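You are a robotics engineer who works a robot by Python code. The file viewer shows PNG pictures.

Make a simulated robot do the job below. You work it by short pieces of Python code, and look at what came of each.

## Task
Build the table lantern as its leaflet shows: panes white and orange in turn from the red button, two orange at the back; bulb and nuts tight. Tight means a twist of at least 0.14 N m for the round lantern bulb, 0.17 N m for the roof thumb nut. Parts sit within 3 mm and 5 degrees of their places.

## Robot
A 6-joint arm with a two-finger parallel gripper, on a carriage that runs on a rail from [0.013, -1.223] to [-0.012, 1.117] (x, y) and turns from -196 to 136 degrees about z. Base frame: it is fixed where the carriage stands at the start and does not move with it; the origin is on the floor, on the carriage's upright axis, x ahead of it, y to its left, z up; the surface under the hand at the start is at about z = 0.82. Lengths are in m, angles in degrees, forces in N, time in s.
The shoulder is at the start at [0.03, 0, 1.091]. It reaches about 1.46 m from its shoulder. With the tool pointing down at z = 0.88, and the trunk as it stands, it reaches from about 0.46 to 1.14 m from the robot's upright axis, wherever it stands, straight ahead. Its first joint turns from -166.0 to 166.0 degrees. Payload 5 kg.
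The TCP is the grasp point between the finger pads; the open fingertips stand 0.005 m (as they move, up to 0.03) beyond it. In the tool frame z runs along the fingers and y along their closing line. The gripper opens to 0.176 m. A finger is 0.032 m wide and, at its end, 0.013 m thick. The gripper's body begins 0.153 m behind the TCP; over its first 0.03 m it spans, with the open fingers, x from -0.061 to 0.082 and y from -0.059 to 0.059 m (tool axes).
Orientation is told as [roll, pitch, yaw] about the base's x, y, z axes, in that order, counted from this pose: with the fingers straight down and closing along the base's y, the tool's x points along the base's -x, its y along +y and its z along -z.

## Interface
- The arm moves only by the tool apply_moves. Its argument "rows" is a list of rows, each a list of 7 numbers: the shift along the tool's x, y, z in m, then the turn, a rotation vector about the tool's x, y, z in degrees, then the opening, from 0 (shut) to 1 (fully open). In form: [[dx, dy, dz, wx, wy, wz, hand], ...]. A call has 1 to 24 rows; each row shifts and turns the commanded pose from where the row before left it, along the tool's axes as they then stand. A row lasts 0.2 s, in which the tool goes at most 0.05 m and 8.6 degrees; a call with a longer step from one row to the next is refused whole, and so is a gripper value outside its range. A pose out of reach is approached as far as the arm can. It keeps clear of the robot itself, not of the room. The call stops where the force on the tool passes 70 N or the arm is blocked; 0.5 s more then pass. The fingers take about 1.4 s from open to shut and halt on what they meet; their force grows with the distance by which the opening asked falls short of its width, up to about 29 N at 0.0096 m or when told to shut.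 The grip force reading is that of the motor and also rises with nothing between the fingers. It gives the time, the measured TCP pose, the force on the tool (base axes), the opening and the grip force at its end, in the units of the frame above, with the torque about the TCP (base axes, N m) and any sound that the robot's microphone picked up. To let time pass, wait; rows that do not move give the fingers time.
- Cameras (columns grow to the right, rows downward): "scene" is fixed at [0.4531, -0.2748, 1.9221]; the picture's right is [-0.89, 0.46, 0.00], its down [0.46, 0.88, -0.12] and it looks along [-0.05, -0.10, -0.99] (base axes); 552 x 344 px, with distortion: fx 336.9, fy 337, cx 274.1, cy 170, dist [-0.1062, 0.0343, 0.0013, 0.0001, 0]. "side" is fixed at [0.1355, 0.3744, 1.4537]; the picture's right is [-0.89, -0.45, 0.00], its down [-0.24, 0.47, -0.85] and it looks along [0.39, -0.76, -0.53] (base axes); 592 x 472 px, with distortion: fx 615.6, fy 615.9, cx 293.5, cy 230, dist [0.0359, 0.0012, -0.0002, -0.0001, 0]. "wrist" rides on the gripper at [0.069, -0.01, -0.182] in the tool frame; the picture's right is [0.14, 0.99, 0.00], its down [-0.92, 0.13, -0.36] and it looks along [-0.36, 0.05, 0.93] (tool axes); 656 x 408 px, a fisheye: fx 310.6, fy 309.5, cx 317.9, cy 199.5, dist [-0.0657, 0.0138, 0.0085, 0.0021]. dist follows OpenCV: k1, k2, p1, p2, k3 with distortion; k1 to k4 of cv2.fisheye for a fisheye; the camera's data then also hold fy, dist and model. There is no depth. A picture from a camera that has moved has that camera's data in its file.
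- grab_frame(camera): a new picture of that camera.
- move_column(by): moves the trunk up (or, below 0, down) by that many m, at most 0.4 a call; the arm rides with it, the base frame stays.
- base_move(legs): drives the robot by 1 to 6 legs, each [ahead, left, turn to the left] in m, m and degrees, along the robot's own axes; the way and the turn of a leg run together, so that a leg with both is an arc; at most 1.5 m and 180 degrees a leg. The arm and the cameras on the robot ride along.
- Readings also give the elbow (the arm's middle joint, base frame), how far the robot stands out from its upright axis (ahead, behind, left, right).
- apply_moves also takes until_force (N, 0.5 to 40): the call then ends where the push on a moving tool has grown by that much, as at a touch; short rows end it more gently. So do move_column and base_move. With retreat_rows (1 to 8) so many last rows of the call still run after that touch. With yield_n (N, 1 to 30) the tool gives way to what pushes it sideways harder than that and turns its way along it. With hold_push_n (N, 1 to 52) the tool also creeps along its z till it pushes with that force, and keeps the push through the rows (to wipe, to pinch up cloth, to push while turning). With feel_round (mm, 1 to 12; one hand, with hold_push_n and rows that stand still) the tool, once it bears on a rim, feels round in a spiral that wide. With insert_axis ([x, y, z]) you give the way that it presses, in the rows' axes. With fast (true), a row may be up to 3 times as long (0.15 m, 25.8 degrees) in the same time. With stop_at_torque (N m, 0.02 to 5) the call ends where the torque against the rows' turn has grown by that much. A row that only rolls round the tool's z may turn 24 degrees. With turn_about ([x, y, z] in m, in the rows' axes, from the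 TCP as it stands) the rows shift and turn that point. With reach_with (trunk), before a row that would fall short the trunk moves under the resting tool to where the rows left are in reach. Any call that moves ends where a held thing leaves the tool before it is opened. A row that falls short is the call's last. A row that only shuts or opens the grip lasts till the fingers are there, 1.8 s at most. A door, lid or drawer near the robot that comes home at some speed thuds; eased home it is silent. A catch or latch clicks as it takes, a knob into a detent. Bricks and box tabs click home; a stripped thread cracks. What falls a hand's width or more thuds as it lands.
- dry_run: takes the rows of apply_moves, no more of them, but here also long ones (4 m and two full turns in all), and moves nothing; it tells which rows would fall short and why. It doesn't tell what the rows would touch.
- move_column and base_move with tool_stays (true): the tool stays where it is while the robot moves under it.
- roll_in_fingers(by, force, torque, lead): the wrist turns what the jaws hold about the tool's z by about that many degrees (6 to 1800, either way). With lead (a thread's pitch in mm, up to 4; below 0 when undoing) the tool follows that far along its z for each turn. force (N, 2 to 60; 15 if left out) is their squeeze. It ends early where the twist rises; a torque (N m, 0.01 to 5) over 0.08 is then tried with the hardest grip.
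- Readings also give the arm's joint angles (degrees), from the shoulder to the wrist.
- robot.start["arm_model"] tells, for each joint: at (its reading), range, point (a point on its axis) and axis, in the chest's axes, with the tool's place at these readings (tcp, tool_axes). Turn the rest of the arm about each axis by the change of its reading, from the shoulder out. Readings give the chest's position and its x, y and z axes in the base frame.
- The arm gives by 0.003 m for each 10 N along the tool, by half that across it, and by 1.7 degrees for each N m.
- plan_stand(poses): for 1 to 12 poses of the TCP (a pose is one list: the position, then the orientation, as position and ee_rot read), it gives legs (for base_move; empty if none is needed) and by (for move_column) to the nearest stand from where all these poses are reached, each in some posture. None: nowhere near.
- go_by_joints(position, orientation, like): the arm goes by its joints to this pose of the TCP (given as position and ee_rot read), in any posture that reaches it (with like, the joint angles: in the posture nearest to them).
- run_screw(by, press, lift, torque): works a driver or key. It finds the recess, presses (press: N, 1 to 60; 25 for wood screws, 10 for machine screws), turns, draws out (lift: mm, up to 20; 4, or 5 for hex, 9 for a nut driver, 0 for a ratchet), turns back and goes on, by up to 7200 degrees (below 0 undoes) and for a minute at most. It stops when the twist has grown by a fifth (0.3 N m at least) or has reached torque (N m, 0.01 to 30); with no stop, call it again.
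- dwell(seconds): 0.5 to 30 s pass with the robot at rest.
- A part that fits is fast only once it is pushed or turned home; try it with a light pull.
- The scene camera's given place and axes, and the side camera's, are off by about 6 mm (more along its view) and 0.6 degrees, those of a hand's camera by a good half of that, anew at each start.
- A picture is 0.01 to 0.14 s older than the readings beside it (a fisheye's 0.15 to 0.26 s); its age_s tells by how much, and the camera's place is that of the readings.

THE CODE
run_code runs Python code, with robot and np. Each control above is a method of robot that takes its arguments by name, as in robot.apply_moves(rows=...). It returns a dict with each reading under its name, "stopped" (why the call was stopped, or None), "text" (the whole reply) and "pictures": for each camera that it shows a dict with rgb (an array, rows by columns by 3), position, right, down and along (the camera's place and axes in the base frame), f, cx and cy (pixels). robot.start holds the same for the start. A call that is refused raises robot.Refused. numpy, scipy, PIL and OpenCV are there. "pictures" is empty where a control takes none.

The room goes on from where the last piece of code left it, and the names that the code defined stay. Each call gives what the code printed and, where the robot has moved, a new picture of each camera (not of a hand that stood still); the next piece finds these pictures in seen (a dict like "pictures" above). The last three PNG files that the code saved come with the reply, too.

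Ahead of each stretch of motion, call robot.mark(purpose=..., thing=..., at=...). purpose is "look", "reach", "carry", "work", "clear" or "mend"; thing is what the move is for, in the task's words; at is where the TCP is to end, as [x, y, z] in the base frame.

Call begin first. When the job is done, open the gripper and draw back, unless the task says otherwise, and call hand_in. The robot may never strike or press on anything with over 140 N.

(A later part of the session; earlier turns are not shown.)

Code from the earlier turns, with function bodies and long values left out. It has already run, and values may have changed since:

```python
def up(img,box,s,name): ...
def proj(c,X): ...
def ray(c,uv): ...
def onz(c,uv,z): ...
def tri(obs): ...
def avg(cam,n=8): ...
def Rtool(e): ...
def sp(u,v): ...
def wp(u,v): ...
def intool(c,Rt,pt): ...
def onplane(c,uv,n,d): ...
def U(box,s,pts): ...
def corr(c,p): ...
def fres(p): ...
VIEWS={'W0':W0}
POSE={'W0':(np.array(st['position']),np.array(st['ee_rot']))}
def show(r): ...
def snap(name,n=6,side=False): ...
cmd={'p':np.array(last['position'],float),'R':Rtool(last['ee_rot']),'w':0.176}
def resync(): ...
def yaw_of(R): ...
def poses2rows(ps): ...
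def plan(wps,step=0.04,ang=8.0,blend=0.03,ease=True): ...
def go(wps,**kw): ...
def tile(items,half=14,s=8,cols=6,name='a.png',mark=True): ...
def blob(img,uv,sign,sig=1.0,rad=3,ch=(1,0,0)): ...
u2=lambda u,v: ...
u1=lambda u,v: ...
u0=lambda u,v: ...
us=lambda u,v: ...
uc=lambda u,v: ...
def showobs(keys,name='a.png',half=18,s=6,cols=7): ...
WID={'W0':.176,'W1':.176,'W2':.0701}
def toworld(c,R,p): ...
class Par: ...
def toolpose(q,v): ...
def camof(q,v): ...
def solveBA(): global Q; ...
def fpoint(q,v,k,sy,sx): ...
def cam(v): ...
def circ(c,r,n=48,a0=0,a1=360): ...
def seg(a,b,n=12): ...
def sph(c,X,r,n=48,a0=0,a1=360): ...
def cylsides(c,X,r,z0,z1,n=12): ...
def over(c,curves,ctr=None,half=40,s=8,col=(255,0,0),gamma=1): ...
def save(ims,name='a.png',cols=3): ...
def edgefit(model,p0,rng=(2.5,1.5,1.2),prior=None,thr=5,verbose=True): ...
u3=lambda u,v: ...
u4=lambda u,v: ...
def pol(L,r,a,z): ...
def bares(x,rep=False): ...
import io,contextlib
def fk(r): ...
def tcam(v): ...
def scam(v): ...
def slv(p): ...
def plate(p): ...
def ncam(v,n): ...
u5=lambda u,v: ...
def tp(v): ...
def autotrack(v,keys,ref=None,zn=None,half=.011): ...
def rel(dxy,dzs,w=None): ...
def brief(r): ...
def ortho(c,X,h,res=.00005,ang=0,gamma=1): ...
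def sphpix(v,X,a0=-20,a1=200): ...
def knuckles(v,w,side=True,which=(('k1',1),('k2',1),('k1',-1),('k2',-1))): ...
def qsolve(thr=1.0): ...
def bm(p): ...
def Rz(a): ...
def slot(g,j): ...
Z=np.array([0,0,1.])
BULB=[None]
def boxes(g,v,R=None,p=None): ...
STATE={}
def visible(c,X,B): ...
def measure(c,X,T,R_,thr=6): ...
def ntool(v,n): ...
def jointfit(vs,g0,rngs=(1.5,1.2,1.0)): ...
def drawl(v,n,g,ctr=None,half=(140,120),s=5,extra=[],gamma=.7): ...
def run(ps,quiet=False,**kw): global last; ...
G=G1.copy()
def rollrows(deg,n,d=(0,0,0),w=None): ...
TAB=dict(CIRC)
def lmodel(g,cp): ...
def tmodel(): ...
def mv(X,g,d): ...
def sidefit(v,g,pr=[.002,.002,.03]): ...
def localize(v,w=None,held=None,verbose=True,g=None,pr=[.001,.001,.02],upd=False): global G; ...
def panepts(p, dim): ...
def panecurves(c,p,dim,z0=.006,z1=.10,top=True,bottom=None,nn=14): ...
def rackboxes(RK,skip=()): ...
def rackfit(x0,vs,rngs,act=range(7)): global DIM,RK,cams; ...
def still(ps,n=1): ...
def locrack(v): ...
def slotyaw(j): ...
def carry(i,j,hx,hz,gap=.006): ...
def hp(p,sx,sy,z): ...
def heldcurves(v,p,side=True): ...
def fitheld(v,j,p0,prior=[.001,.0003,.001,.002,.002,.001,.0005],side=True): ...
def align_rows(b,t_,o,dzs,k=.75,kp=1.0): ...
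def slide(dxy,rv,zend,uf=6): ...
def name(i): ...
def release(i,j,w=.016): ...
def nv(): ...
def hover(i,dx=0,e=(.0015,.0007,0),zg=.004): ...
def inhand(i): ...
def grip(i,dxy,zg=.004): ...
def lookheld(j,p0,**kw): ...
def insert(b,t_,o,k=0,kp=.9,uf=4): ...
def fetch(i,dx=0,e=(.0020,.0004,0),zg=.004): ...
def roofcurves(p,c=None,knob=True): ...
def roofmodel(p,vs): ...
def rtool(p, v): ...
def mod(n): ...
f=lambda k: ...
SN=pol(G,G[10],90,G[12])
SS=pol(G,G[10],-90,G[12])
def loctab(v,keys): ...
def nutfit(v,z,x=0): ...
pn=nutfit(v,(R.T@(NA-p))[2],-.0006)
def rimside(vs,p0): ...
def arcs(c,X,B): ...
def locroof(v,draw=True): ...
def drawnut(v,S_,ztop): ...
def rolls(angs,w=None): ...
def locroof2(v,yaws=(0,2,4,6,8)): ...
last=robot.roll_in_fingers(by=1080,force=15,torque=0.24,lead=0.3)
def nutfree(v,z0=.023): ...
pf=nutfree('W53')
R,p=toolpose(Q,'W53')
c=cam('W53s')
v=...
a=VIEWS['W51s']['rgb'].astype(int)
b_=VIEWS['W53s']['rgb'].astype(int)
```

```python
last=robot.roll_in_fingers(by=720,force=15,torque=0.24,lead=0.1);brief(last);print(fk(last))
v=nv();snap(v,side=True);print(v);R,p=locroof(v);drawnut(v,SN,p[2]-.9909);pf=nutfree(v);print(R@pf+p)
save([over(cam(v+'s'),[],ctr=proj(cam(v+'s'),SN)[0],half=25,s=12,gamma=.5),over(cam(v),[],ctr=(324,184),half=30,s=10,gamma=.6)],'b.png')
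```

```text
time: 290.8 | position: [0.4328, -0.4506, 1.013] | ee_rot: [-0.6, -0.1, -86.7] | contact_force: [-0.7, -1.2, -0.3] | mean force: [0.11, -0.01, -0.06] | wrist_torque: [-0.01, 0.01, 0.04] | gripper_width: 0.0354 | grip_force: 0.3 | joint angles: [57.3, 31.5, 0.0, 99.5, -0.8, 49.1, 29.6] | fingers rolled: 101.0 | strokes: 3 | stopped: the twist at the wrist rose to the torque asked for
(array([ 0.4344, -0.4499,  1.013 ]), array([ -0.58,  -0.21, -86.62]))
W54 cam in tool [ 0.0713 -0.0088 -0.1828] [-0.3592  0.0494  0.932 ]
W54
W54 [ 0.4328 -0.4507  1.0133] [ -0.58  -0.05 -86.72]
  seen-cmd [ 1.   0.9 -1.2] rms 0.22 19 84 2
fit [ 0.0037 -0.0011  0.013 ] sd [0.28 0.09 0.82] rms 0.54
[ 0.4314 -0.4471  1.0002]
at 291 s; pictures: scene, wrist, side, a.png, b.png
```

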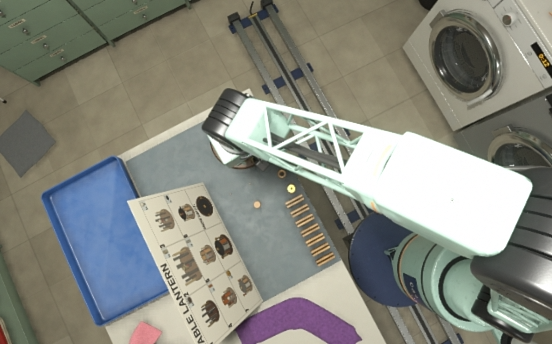

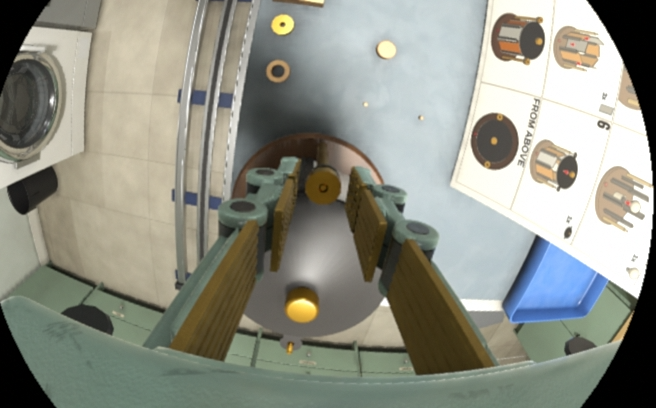

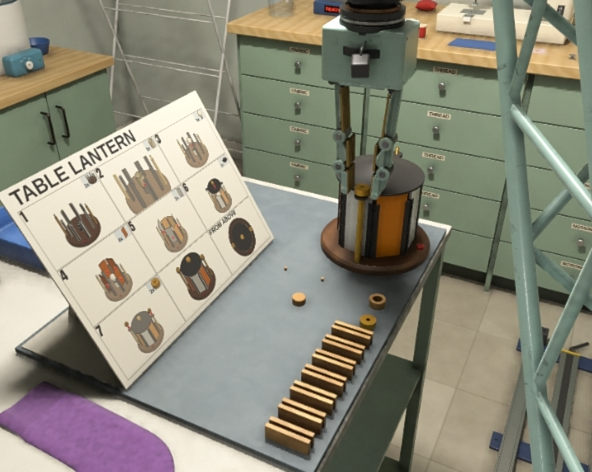

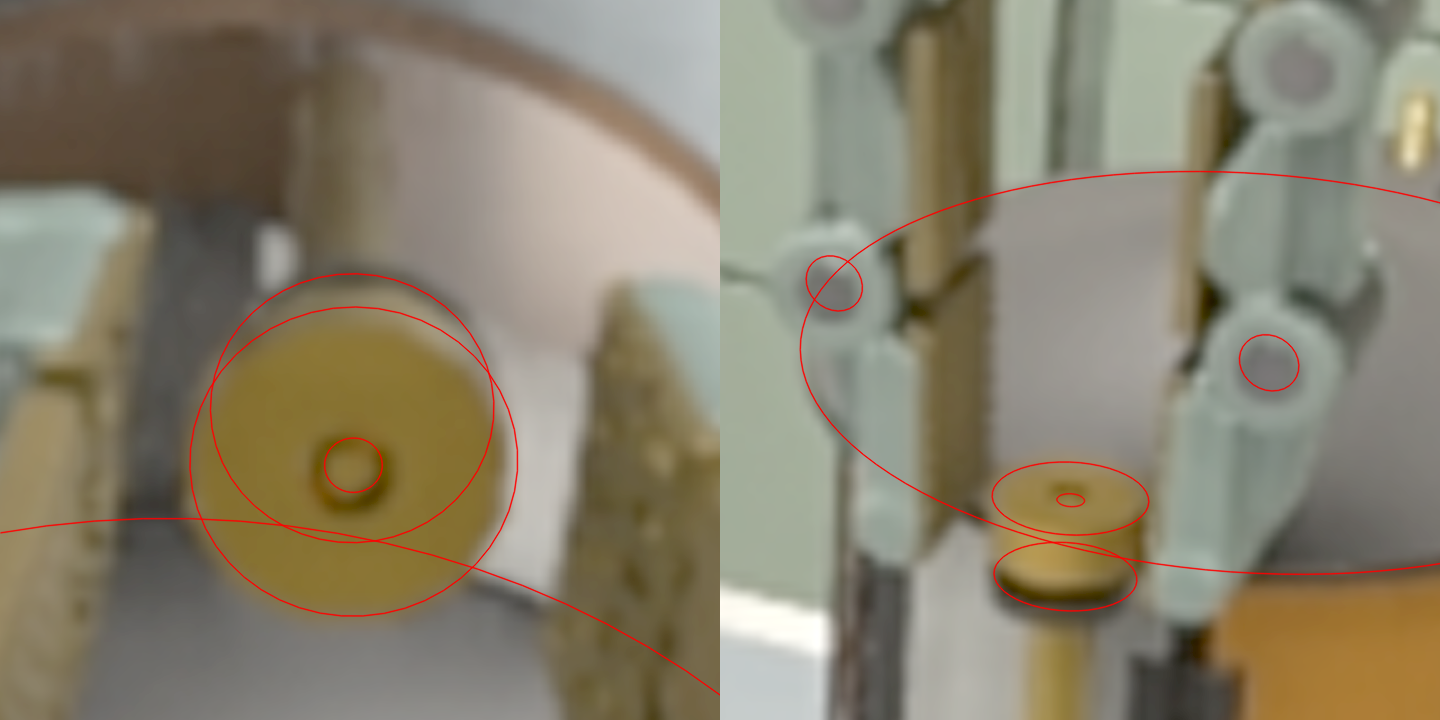

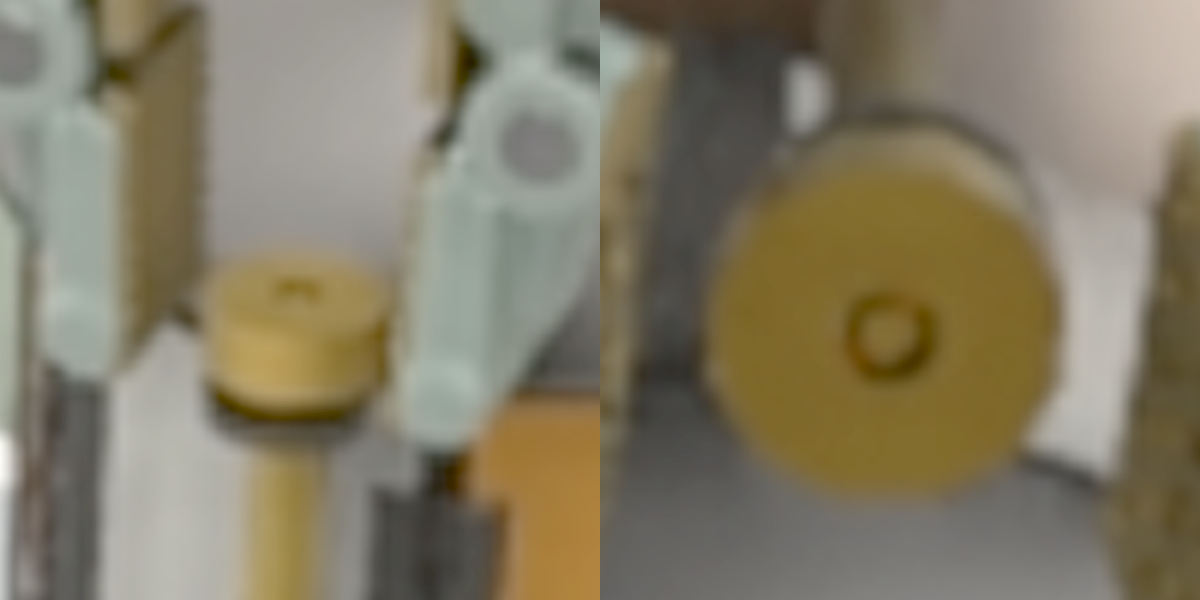

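```python
cmd['p']=np.array([.4328,-.4507,1.0133]);cmd['R']=Rtool([-.55,-.1,-86.7]);cmd['w']=.0354
NB=TAB['nutB'][0];p=cmd['p'];t=NB.copy()
robot.mark(purpose='reach',thing='roof thumb nut',at=[float(NB[0]),float(NB[1]),.866])
run(still(plan([([p[0],p[1],1.05],[-.4,-.1,-86.7],None),([t[0],t[1]-.01,1.02],-85.7,None),([t[0],t[1],.95],-85.7,None),([t[0],t[1],.885],-85.7,None)],blend=.02,step=.035)))
v=nv();snap(v,side=True);print(v);WID[v]=last['gripper_width'];R,p=loctab(v,['nutB','disc','ring']);print('nut top in tool',R.T@(NB-p));nutfree(v,.043)
c=cam(v);save(over(c,[circ(*t_) for t_ in TAB.values()],ctr=(380,190),half=(130,90),s=5));up(VIEWS[v+'s']['rgb'],(310,130,450,280),7,'b.png')
```

```text
time: 293.5 | position: [0.3602, -0.3193, 0.8842] | ee_rot: [0.0, -0.1, -85.7] | contact_force: [-0.4, 0.1, 1.3] | wrist_torque: [0.0, 0.0, -0.02] | gripper_width: 0.0354 | grip_force: 0.0 | joint angles: [56.9, 31.0, 0.0, 124.1, 0.0, 24.8, 28.6]
  cmd [ 0.3604 -0.3185  0.885 ] fk [ 0.3606 -0.3207  0.8843]
W55 cam in tool [ 0.0693 -0.0093 -0.1818] [-0.3591  0.0518  0.9318]
W55
W55 [ 0.3594 -0.3193  0.8844] [  0.05  -0.16 -85.66]
seen-cmd [-0.9 -0.8 -0.6]
nut top in tool [0.0009 0.001  0.0416]
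fit [0.0009 0.001  0.041 ] sd [0.2  0.06 0.65] rms 0.38
at 294 s; pictures: scene, wrist, side, a.png, b.png
```

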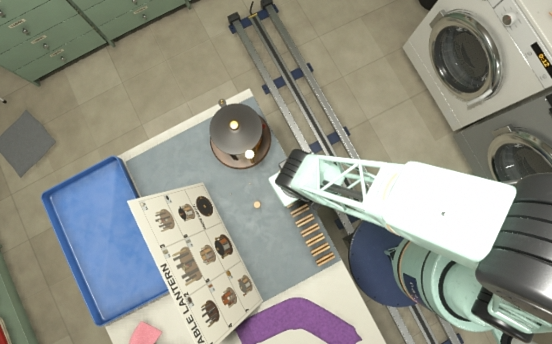

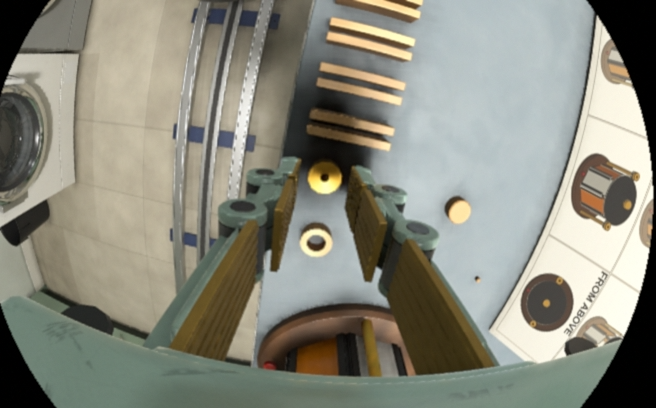

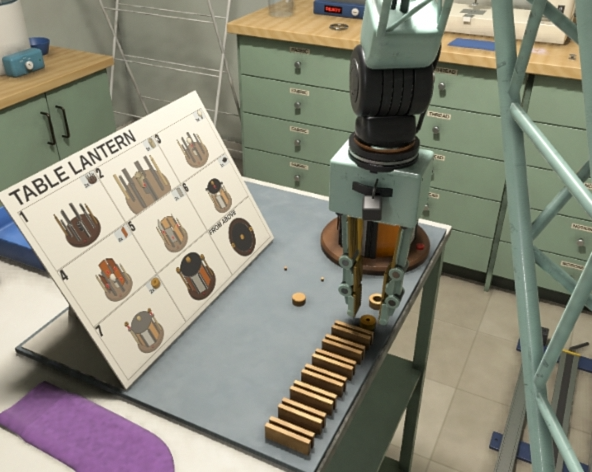

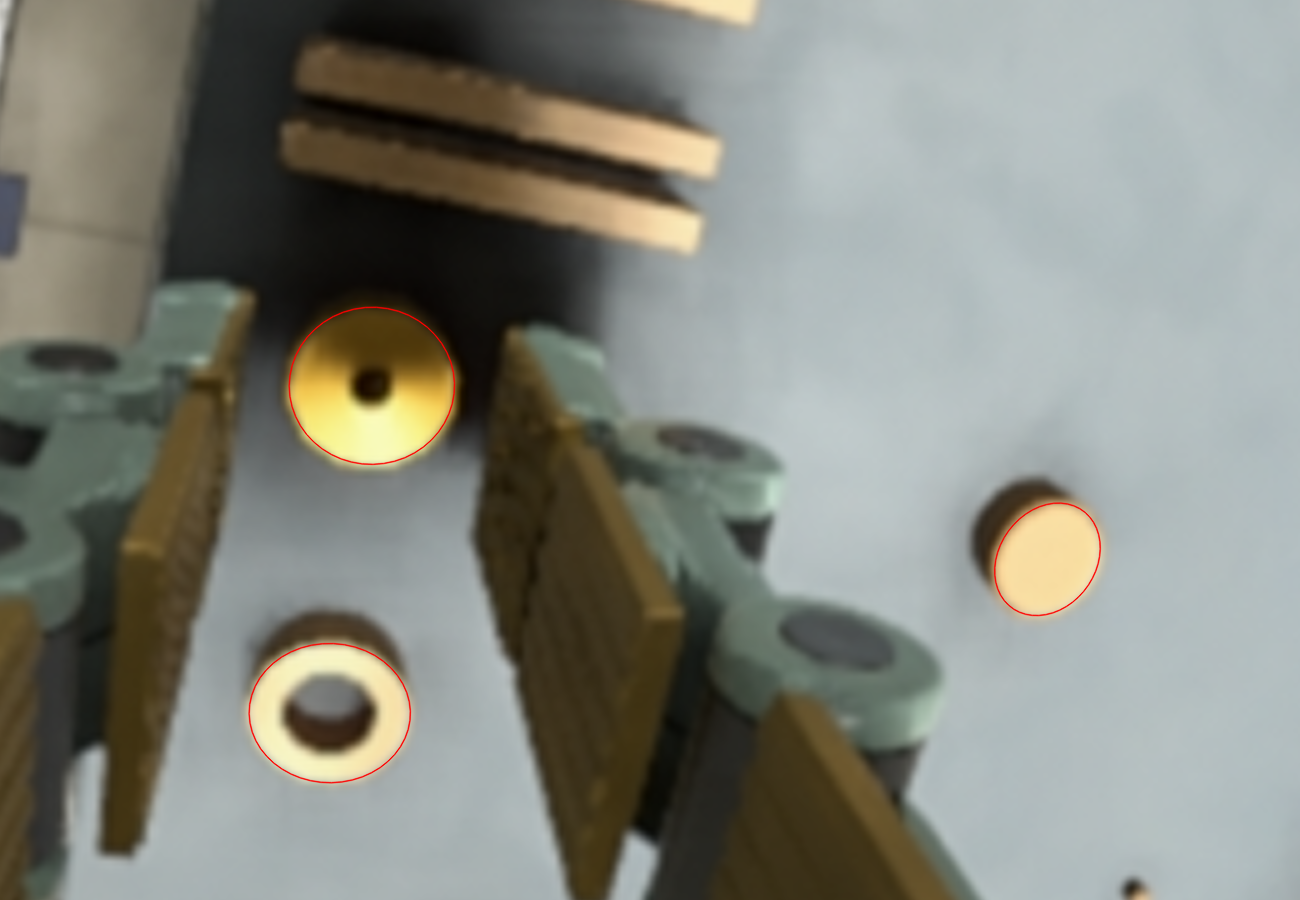

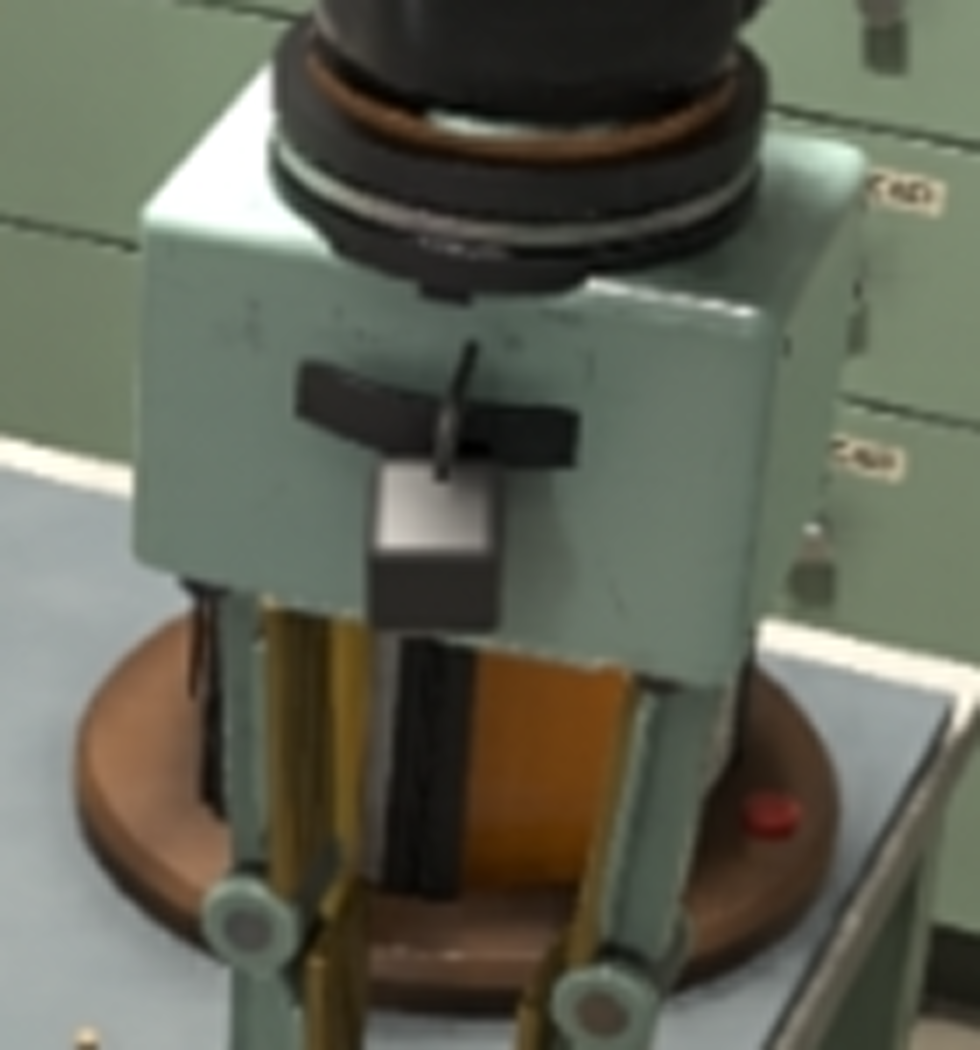

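```python
d=R@[.0009,.001,0]
ps=plan([(cmd['p']+[.5*d[0],.5*d[1],-.0188],None,.033)],step=.01);ps+=[(ps[-1][0],ps[-1][1],w) for w in(.028,.015)];run(ps)
v=nv();snap(v,side=True);WID[v]=last['gripper_width'];R,p=loctab(v,['disc','ring']);hn=R.T@(NB-p);print(hn)
pn=nutfit(v,hn[2],hn[0])
assert .021<last['gripper_width']<.027 and pn[2]<.0252
del TAB['nutB']
YS=-25.7;t=SS-Rtool([0,0,YS])@[pn[0],pn[1],0];zt=SS[2]+.0144+pn[2]+.005;p=cmd['p']
robot.mark(purpose='carry',thing='roof thumb nut',at=[float(SS[0]),float(SS[1]),1.018])
run(still(plan([([p[0],p[1],.97],None,None),([p[0]+.015,p[1]-.07,1.088],-70,None),([t[0],t[1],1.088],YS,None),([t[0],t[1],zt],YS,None)],blend=.03,step=.035)))
v=nv();snap(v,side=True);print(v);WID[v]=last['gripper_width'];pn2=nutfit(v,pn[2],pn[0]);R,p=locroof(v);print('nut bottom - stud',(R@[pn[0],pn[1],pn[2]+.0144]+p-SS)*1000);drawnut(v,SS,pn[2])
```

```text
time: 295.2 | position: [0.3607, -0.3178, 0.864] | ee_rot: [-0.1, 0.0, -85.7] | contact_force: [-1.1, 0.6, -0.3] | mean force: [-0.34, 0.12, 0.43] | wrist_torque: [0.03, 0.02, -0.02] | gripper_width: 0.0249 | grip_force: 27.0 | joint angles: [56.7, 32.6, 0.0, 124.7, -0.2, 22.8, 29.0]
  cmd [ 0.3608 -0.318   0.8662] fk [ 0.3607 -0.3179  0.8649]
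W56 cam in tool [ 0.07   -0.0092 -0.1842] [-0.3595  0.0509  0.9317]
W56 [ 0.3604 -0.3173  0.8646] [ -0.17   0.08 -85.73]
seen-cmd [-0.4  0.7 -1.6]
[-0.0012 -0.0001  0.0218]
fit [-0.0022 -0.      0.0226] sd [0.23 0.08 0.64] rms 0.4
time: 299.1 | position: [0.4334, -0.6227, 1.0334] | ee_rot: [0.1, 0.0, -25.8] | contact_force: [0.0, 0.2, -0.7] | wrist_torque: [-0.03, -0.01, -0.03] | gripper_width: 0.0249 | grip_force: 27.4 | joint angles: [63.4, 42.8, 0.0, 74.0, 0.0, 63.4, -37.8]
  cmd [ 0.4327 -0.6262  1.0324] fk [ 0.4336 -0.6245  1.0326]
W57 cam in tool [ 0.0661 -0.0097 -0.1822] [-0.3588  0.049   0.9322]
W57
fit [-0.0032  0.0003  0.0261] sd [0.28 0.08 0.75] rms 0.45
W57 [ 0.4334 -0.6257  1.0336] [  0.13   0.04 -25.68]
  seen-cmd [0.7 0.4 1.1] rms 0.3 80 28 0
nut bottom - stud [0.7154 0.5308 6.1032]
at 299 s; pictures: scene, wrist, side, a.png
```

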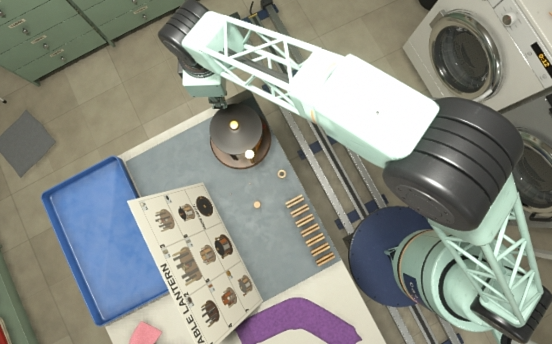

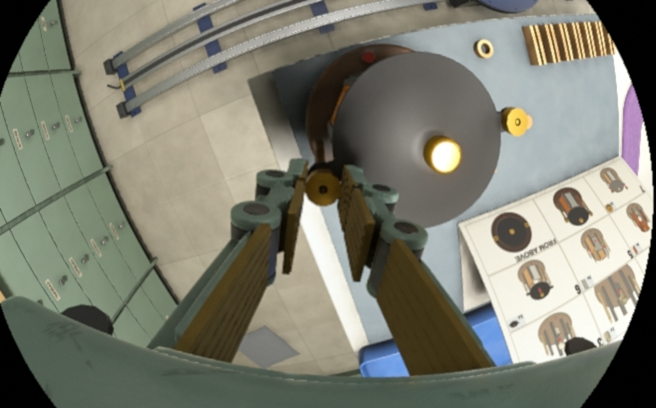

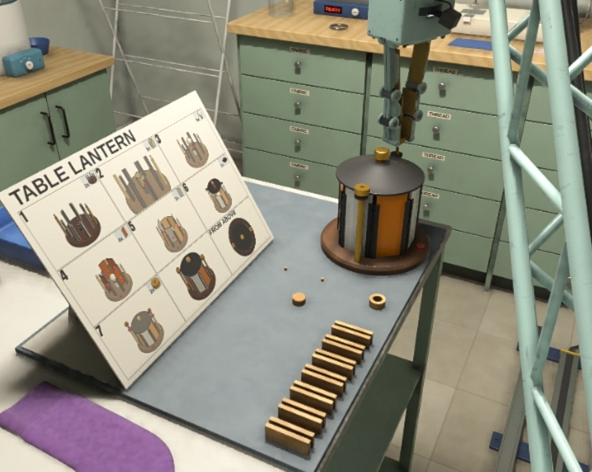

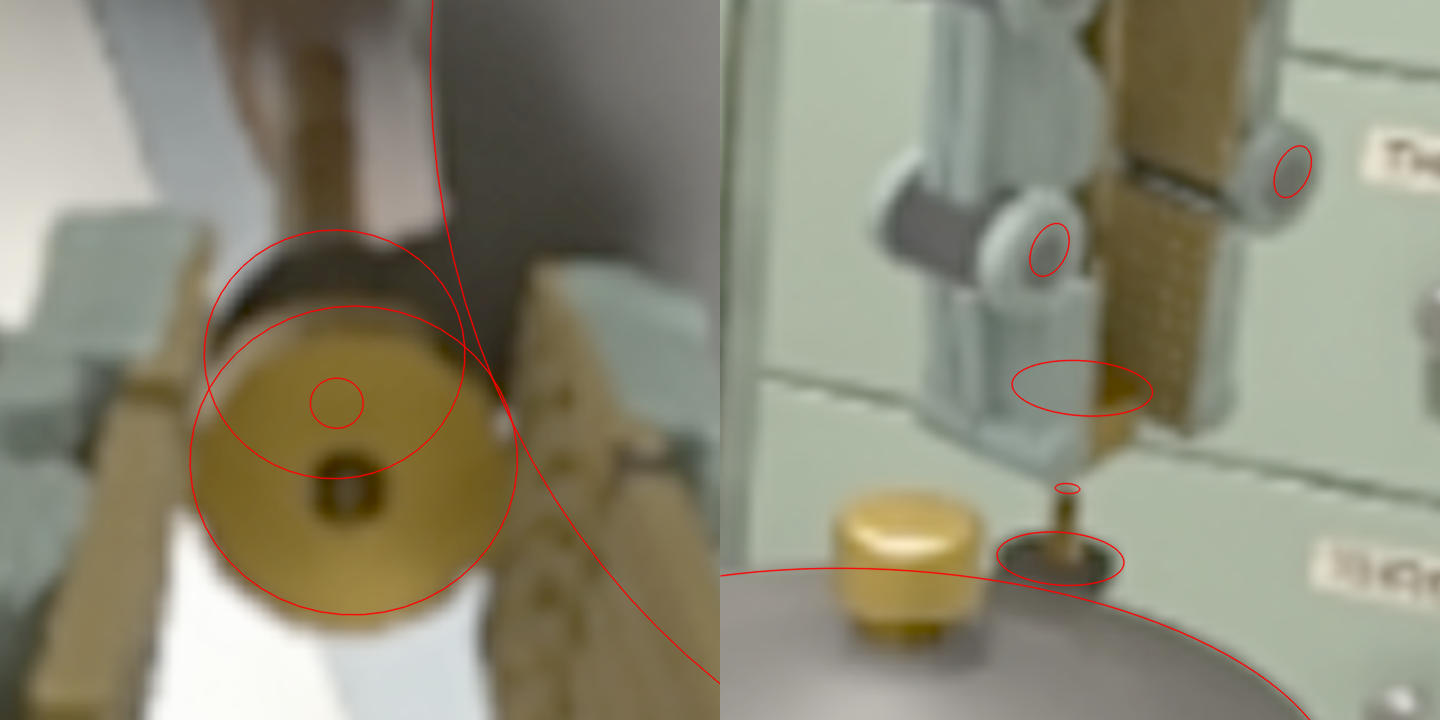

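```python
r=run(rel([-.0004,-.0005],[.002,.002,.0015,.0015,.002,.002,.002,.001,.001,.001,.001,.001]),until_force=2.8)
v=nv();snap(v,side=True);print(v);R,p=locroof(v);pn2=nutfit(v,.022,pn[0]);print('nut bottom - stud',(R@[-.0019,0,.022+.0144]+p-SS)*1000);drawnut(v,SS,.022)
```

```text
time: 300.8 | position: [0.432, -0.625, 1.0258] | ee_rot: [0.1, 0.0, -25.8] | contact_force: [0.1, 0.0, 0.8] | wrist_torque: [0.0, 0.02, 0.02] | gripper_width: 0.0249 | grip_force: 27.1 | joint angles: [63.5, 43.1, 0.0, 74.2, 0.0, 62.8, -38.0] | stopped in row 6: the force on the tool changed by as much as was asked; the commanded pose now lies on the row's line, as far along as the tool got
  cmd [ 0.4323 -0.6267  1.0258] fk [ 0.4328 -0.6264  1.0263]
W58 cam in tool [ 0.0675 -0.0096 -0.1824] [-0.3571  0.0496  0.9327]
W58
W58 [ 0.4319 -0.6266  1.0257] [  0.11  -0.01 -25.75]
  seen-cmd [-0.3  0.1 -0.1] rms 0.26 80 25 0
fit [-0.0031  0.0002  0.0259] sd [0.27 0.08 0.73] rms 0.46
nut bottom - stud [-0.9728 -0.2185 -1.1394]
at 301 s; pictures: scene, wrist, side, a.png
```

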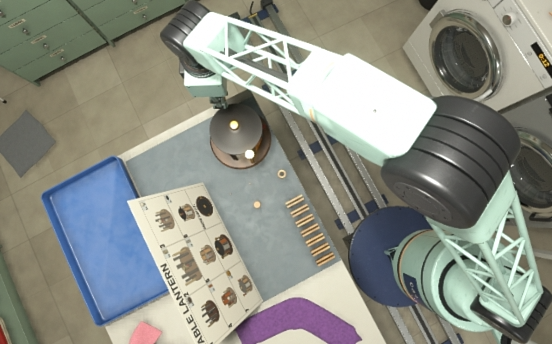

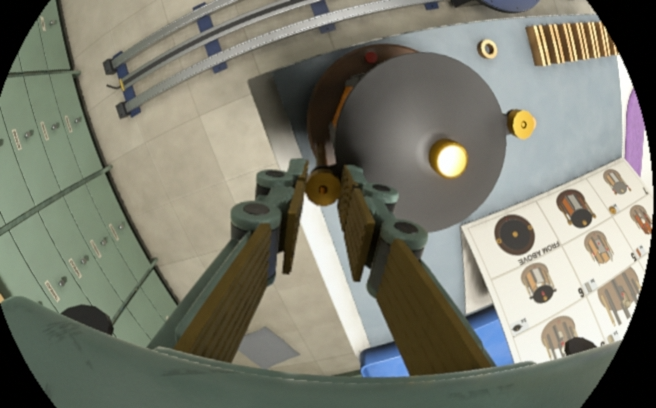

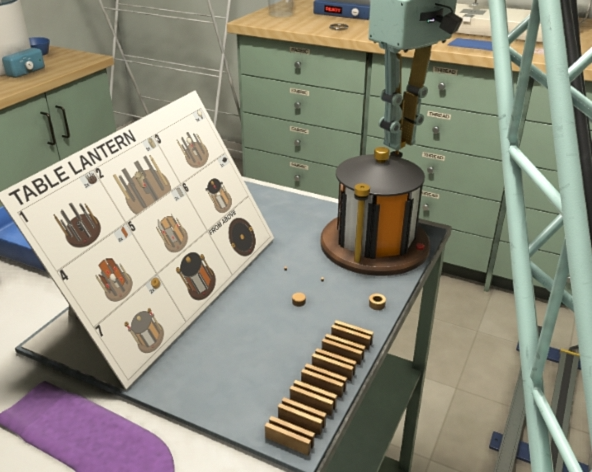

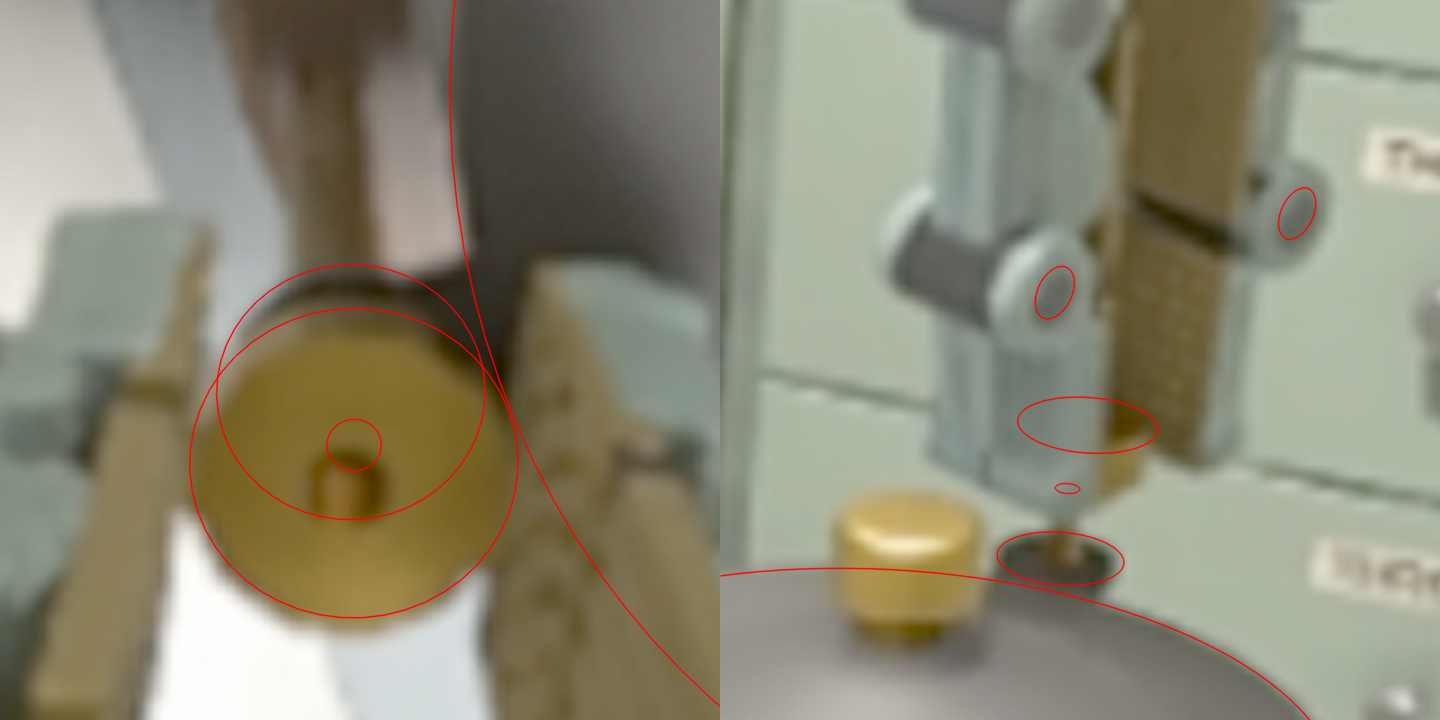

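```python
r=run(rel([.0010,.0002],[0,.0005,.001,.0015,.0015,.0015,.001,.001,.001,.001,.001]),until_force=2.8)
v=nv();snap(v,side=True);print(v);R,p=locroof(v);pn2=nutfit(v,.022,pn[0]);print('nut bottom - stud',(R@[-.0019,0,.022+.0144]+p-SS)*1000);drawnut(v,SS,.022)
```

```text
time: 303.5 | position: [0.4329, -0.6257, 1.0161] | ee_rot: [0.1, 0.0, -25.8] | contact_force: [-0.1, -0.1, 0.5] | wrist_torque: [-0.05, -0.03, 0.0] | gripper_width: 0.0249 | grip_force: 27.3 | joint angles: [63.5, 43.5, 0.0, 74.6, 0.0, 62.0, -37.9] | stopped in row 11: the force on the tool changed by as much as was asked; the commanded pose now lies on the row's line, as far along as the tool got
  cmd [ 0.4333 -0.6265  1.0161] fk [ 0.4331 -0.6269  1.0168]
W59 cam in tool [ 0.0667 -0.0084 -0.1832] [-0.3581  0.0503  0.9324]
W59
W59 [ 0.4332 -0.6271  1.0168] [  0.07  -0.03 -25.84]
  seen-cmd [-0.1 -0.6  0.7] rms 0.24 80 19 0
fit [-0.0029  0.0002  0.0254] sd [0.28 0.09 0.74] rms 0.43
nut bottom - stud [ 0.3051 -0.7245 -9.9751]
at 304 s; pictures: scene, wrist, side, a.png
```

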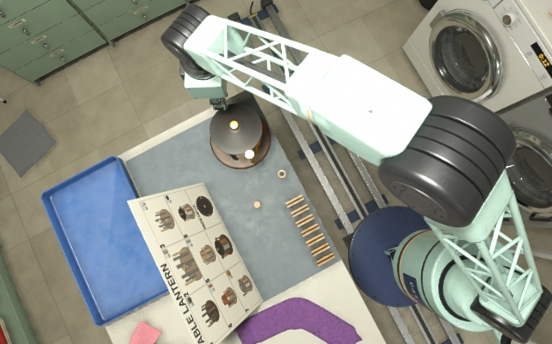

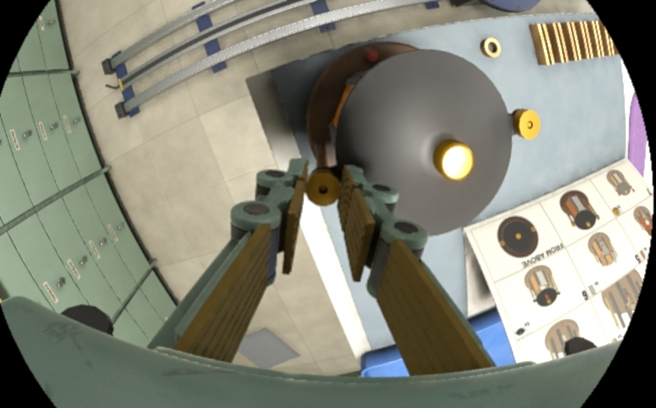

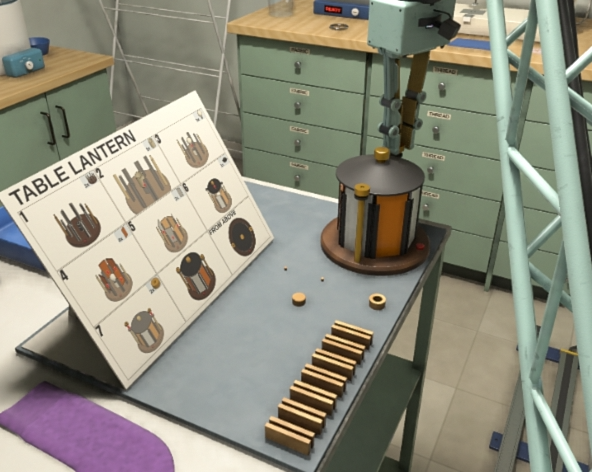

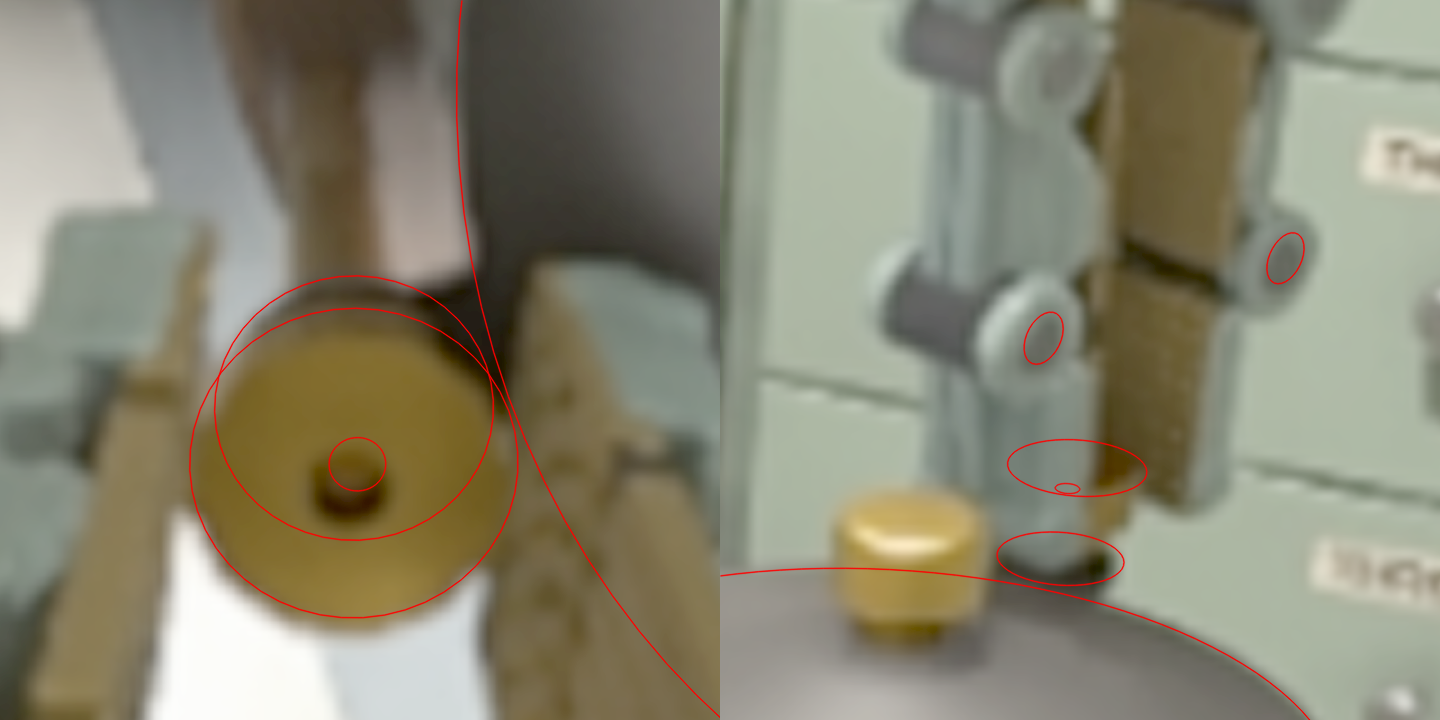

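```python
robot.mark(purpose='work',thing='roof thumb nut',at=[float(SS[0]),float(SS[1]),1.015])
off=np.array([-.0018,0,0]);AX=cmd['p']+cmd['R']@off;n=22
ps=[(AX-cmd['R']@Rz(180*(i+1)/n)@off-Z*(.0004+.0005*(i+1)/n),cmd['R']@Rz(180*(i+1)/n),cmd['w']) for i in range(n)]
r=run(ps,stop_at_torque=0.12)
v=nv();snap(v,side=True);print(v);R,p=locroof2(v,(0,1,2,3));pn2=nutfit(v,.022,pn[0]);print('nut bottom - stud',(R@[-.0019,0,.022+.0144]+p-SS)*1000);drawnut(v,SS,.022)
```

```text
time: 308.3 | position: [0.4354, -0.6272, 1.0168] | ee_rot: [0.0, -0.3, 154.4] | contact_force: [-4.0, 1.7, -0.7] | wrist_torque: [0.02, 0.12, 0.05] | gripper_width: 0.0249 | grip_force: 27.3 | joint angles: [63.3, 43.8, 0.0, 74.0, -0.2, 62.5, 142.3]
  cmd [ 0.4365 -0.628   1.0152] fk [ 0.436  -0.6278  1.0166]
W60 cam in tool [ 0.0704 -0.0109 -0.1819] [-0.36    0.0486  0.9317]
W60
W60 [ 0.4376 -0.6295  1.0167] [  0.05  -0.43 157.47]
  seen-cmd [ 1.1 -1.5  1.5] rms 0.52 56 0 1
W60 [ 0.4377 -0.6295  1.0167] [  0.05  -0.43 157.53]
  seen-cmd [ 1.2 -1.5  1.5] rms 0.51 56 0 1
fit [-0.0033 -0.      0.0252] sd [0.29 0.1  0.85] rms 0.43
nut bottom - stud [  1.0636  -1.5709 -10.1363]
at 308 s; pictures: scene, wrist, side, a.png
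```

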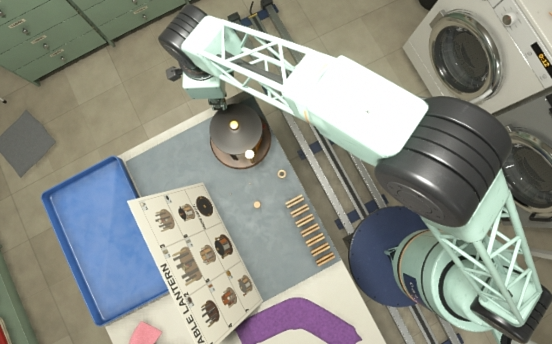

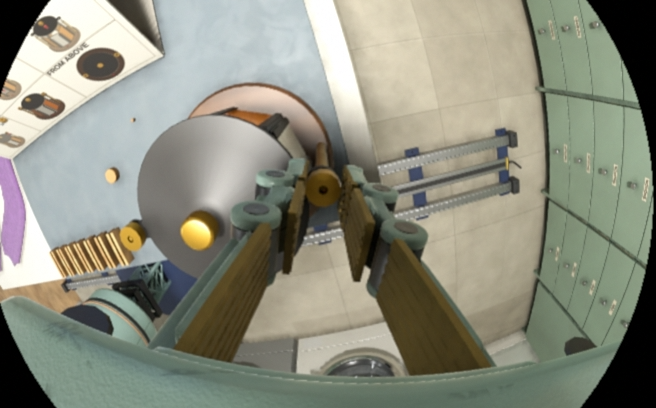

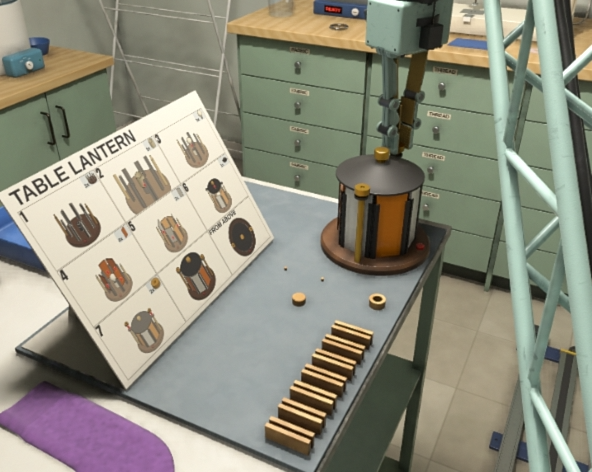

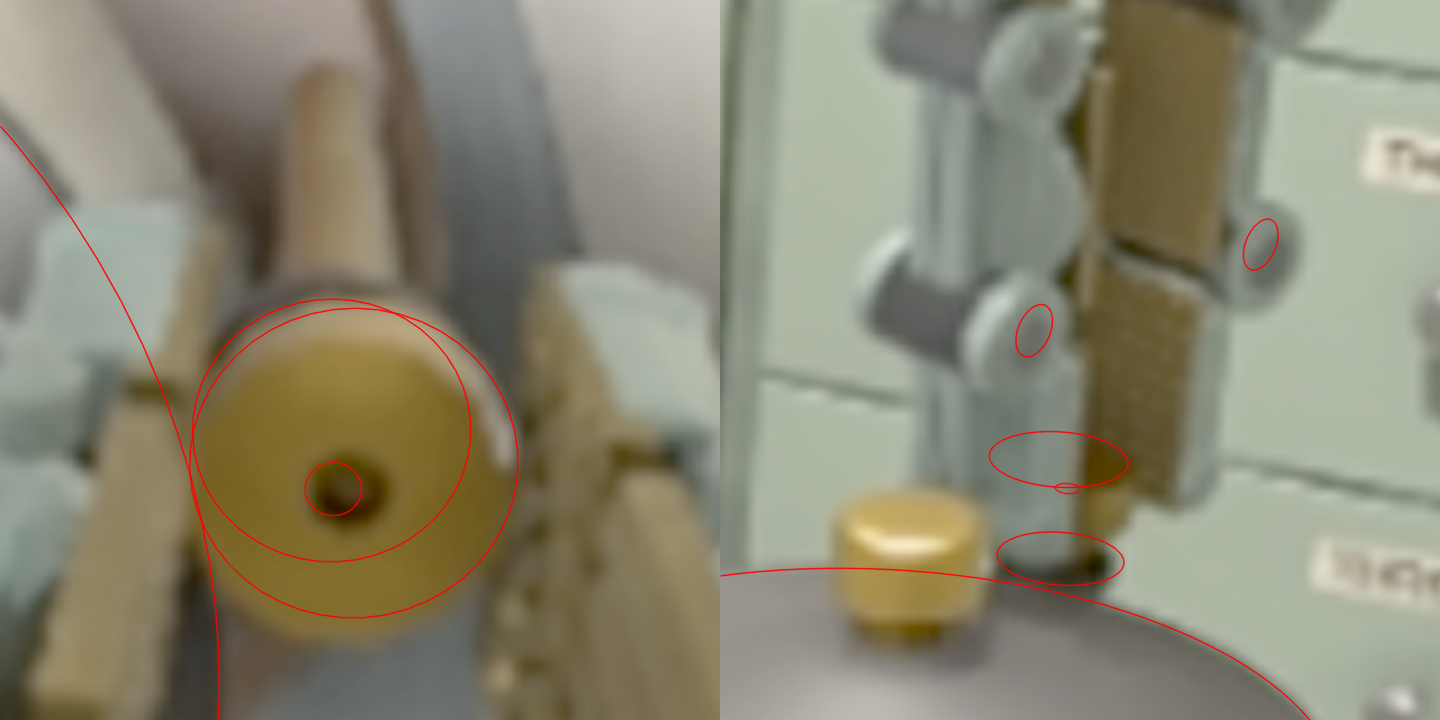

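```python
def back(pos,deg=300,w=.032):
    ps=[(cmd['p'].copy(),cmd['R'],w),(np.array(pos),cmd['R']@Rz(-8),w)];n=int(np.ceil((deg-8-8)/23.5));a=8+np.cumsum([(deg-16)/n]*n+[8])
    ps+=[(np.array(pos),cmd['R']@Rz(-x),w) for x in a];return run(ps)
def looknut():
    v=nv();snap(v,side=True);print(v);R,p=locroof2(v,(-3,-2,-1,0,1));c=tcam(v)
    for z in(.021,.023,.025):
        q_=edgefit(lambda p_:[(c,circ([p_[0],p_[1],z],.0125,40,80,280)),(c,circ([p_[0],p_[1],z],.0034,20))],[0,0],verbose=False);print(z,q_,end=' ')
    drawnut(v,SS,.023);return v
back([.4342,-.6270,1.0148]);v=looknut()
```

```text
time: 313.1 | position: [0.4344, -0.6258, 1.0153] | ee_rot: [0.1, 0.2, 94.4] | contact_force: [0.4, -0.4, 0.1] | wrist_torque: [0.01, -0.01, 0.03] | gripper_width: 0.0321 | grip_force: 0.0 | joint angles: [63.3, 43.5, 0.0, 74.8, -0.3, 61.6, -157.9]
  cmd [ 0.4342 -0.627   1.0148] fk [ 0.4347 -0.6266  1.0154]
W61 cam in tool [ 0.0679 -0.0113 -0.1834] [-0.3598  0.0521  0.9315]
W61
W61 [ 0.4345 -0.6272  1.0149] [ 0.09  0.25 93.39]
  seen-cmd [ 0.3 -0.2  0.1] rms 0.22 16 0 0
W61 [ 0.4345 -0.6272  1.0149] [ 0.09  0.25 93.38]
  seen-cmd [ 0.3 -0.2  0.1] rms 0.22 16 0 0
0.021 [0.0001 0.0005] 0.023 [-0.0007  0.0006] 0.025 [-0.0015  0.0006]
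at 313 s; pictures: scene, wrist, side, a.png
```

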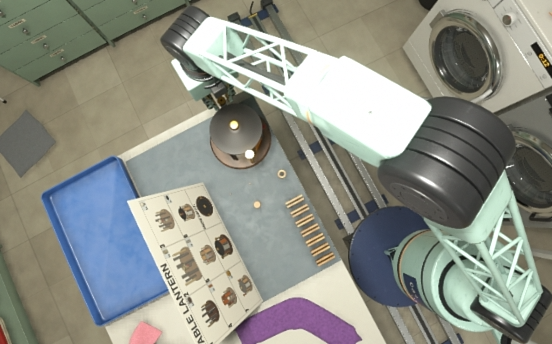

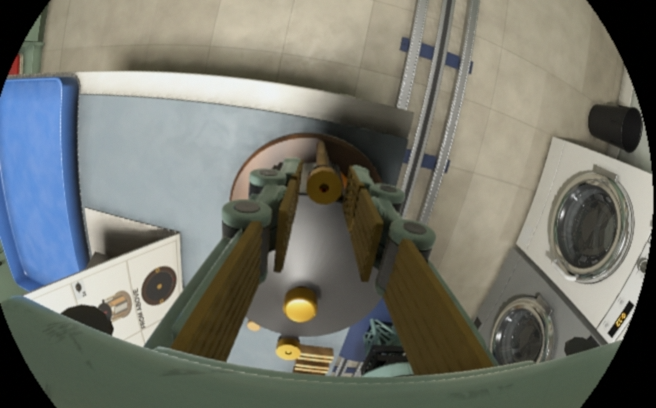

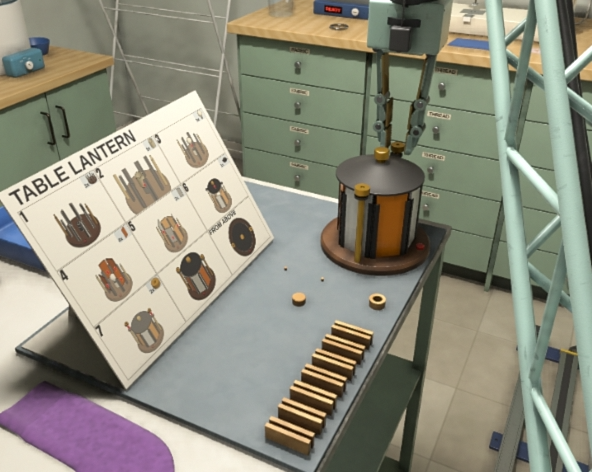

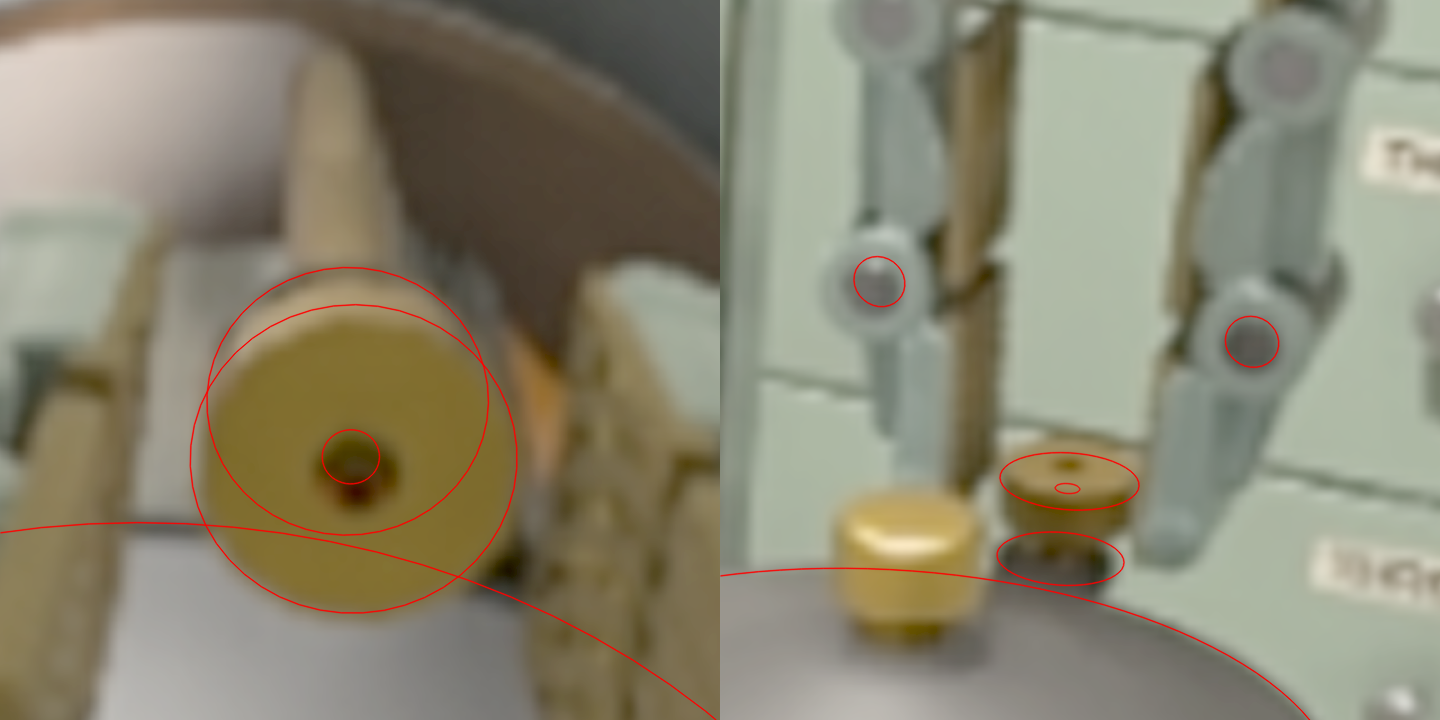

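```python
robot.mark(purpose="work", thing="roof thumb nut", at=[0.4345,-0.6272,1.014])
run([(cmd['p'].copy(),cmd['R'],0.019)])
ps=rolls([10]+[23.5]*12+[8])
n=len(ps)
ps=[(p+np.array([0,0,-0.0007*(i+1)/n]),R,w) for i,(p,R,w) in enumerate(ps)]
run(ps,stop_at_torque=0.12)
v=nv();snap(v,side=True);print(v)
```

```text
time: 313.6 | position: [0.4343, -0.6259, 1.0151] | ee_rot: [0.1, 0.2, 94.4] | contact_force: [-0.7, -0.2, 0.1] | mean force: [-0.08, 0.43, 0.21] | wrist_torque: [-0.02, 0.03, 0.02] | gripper_width: 0.0241 | grip_force: 13.4 | joint angles: [63.3, 43.5, 0.0, 74.8, -0.3, 61.6, -157.8]
  cmd [ 0.4342 -0.627   1.0148] fk [ 0.4348 -0.6267  1.0153]
time: 317.6 | position: [0.4339, -0.6251, 1.0139] | ee_rot: [0.0, -0.2, 154.5] | contact_force: [1.4, 0.2, 0.4] | wrist_torque: [-0.02, -0.06, 0.02] | gripper_width: 0.023 | grip_force: 10.8 | joint angles: [63.4, 43.6, 0.0, 74.5, -0.2, 62.0, 142.0]
  cmd [ 0.4342 -0.627   1.0141] fk [ 0.434  -0.6274  1.016 ]
W62 cam in tool [ 0.0699 -0.0095 -0.1833] [-0.3589  0.0496  0.9321]
W62
at 318 s; pictures: scene, wrist, side
```

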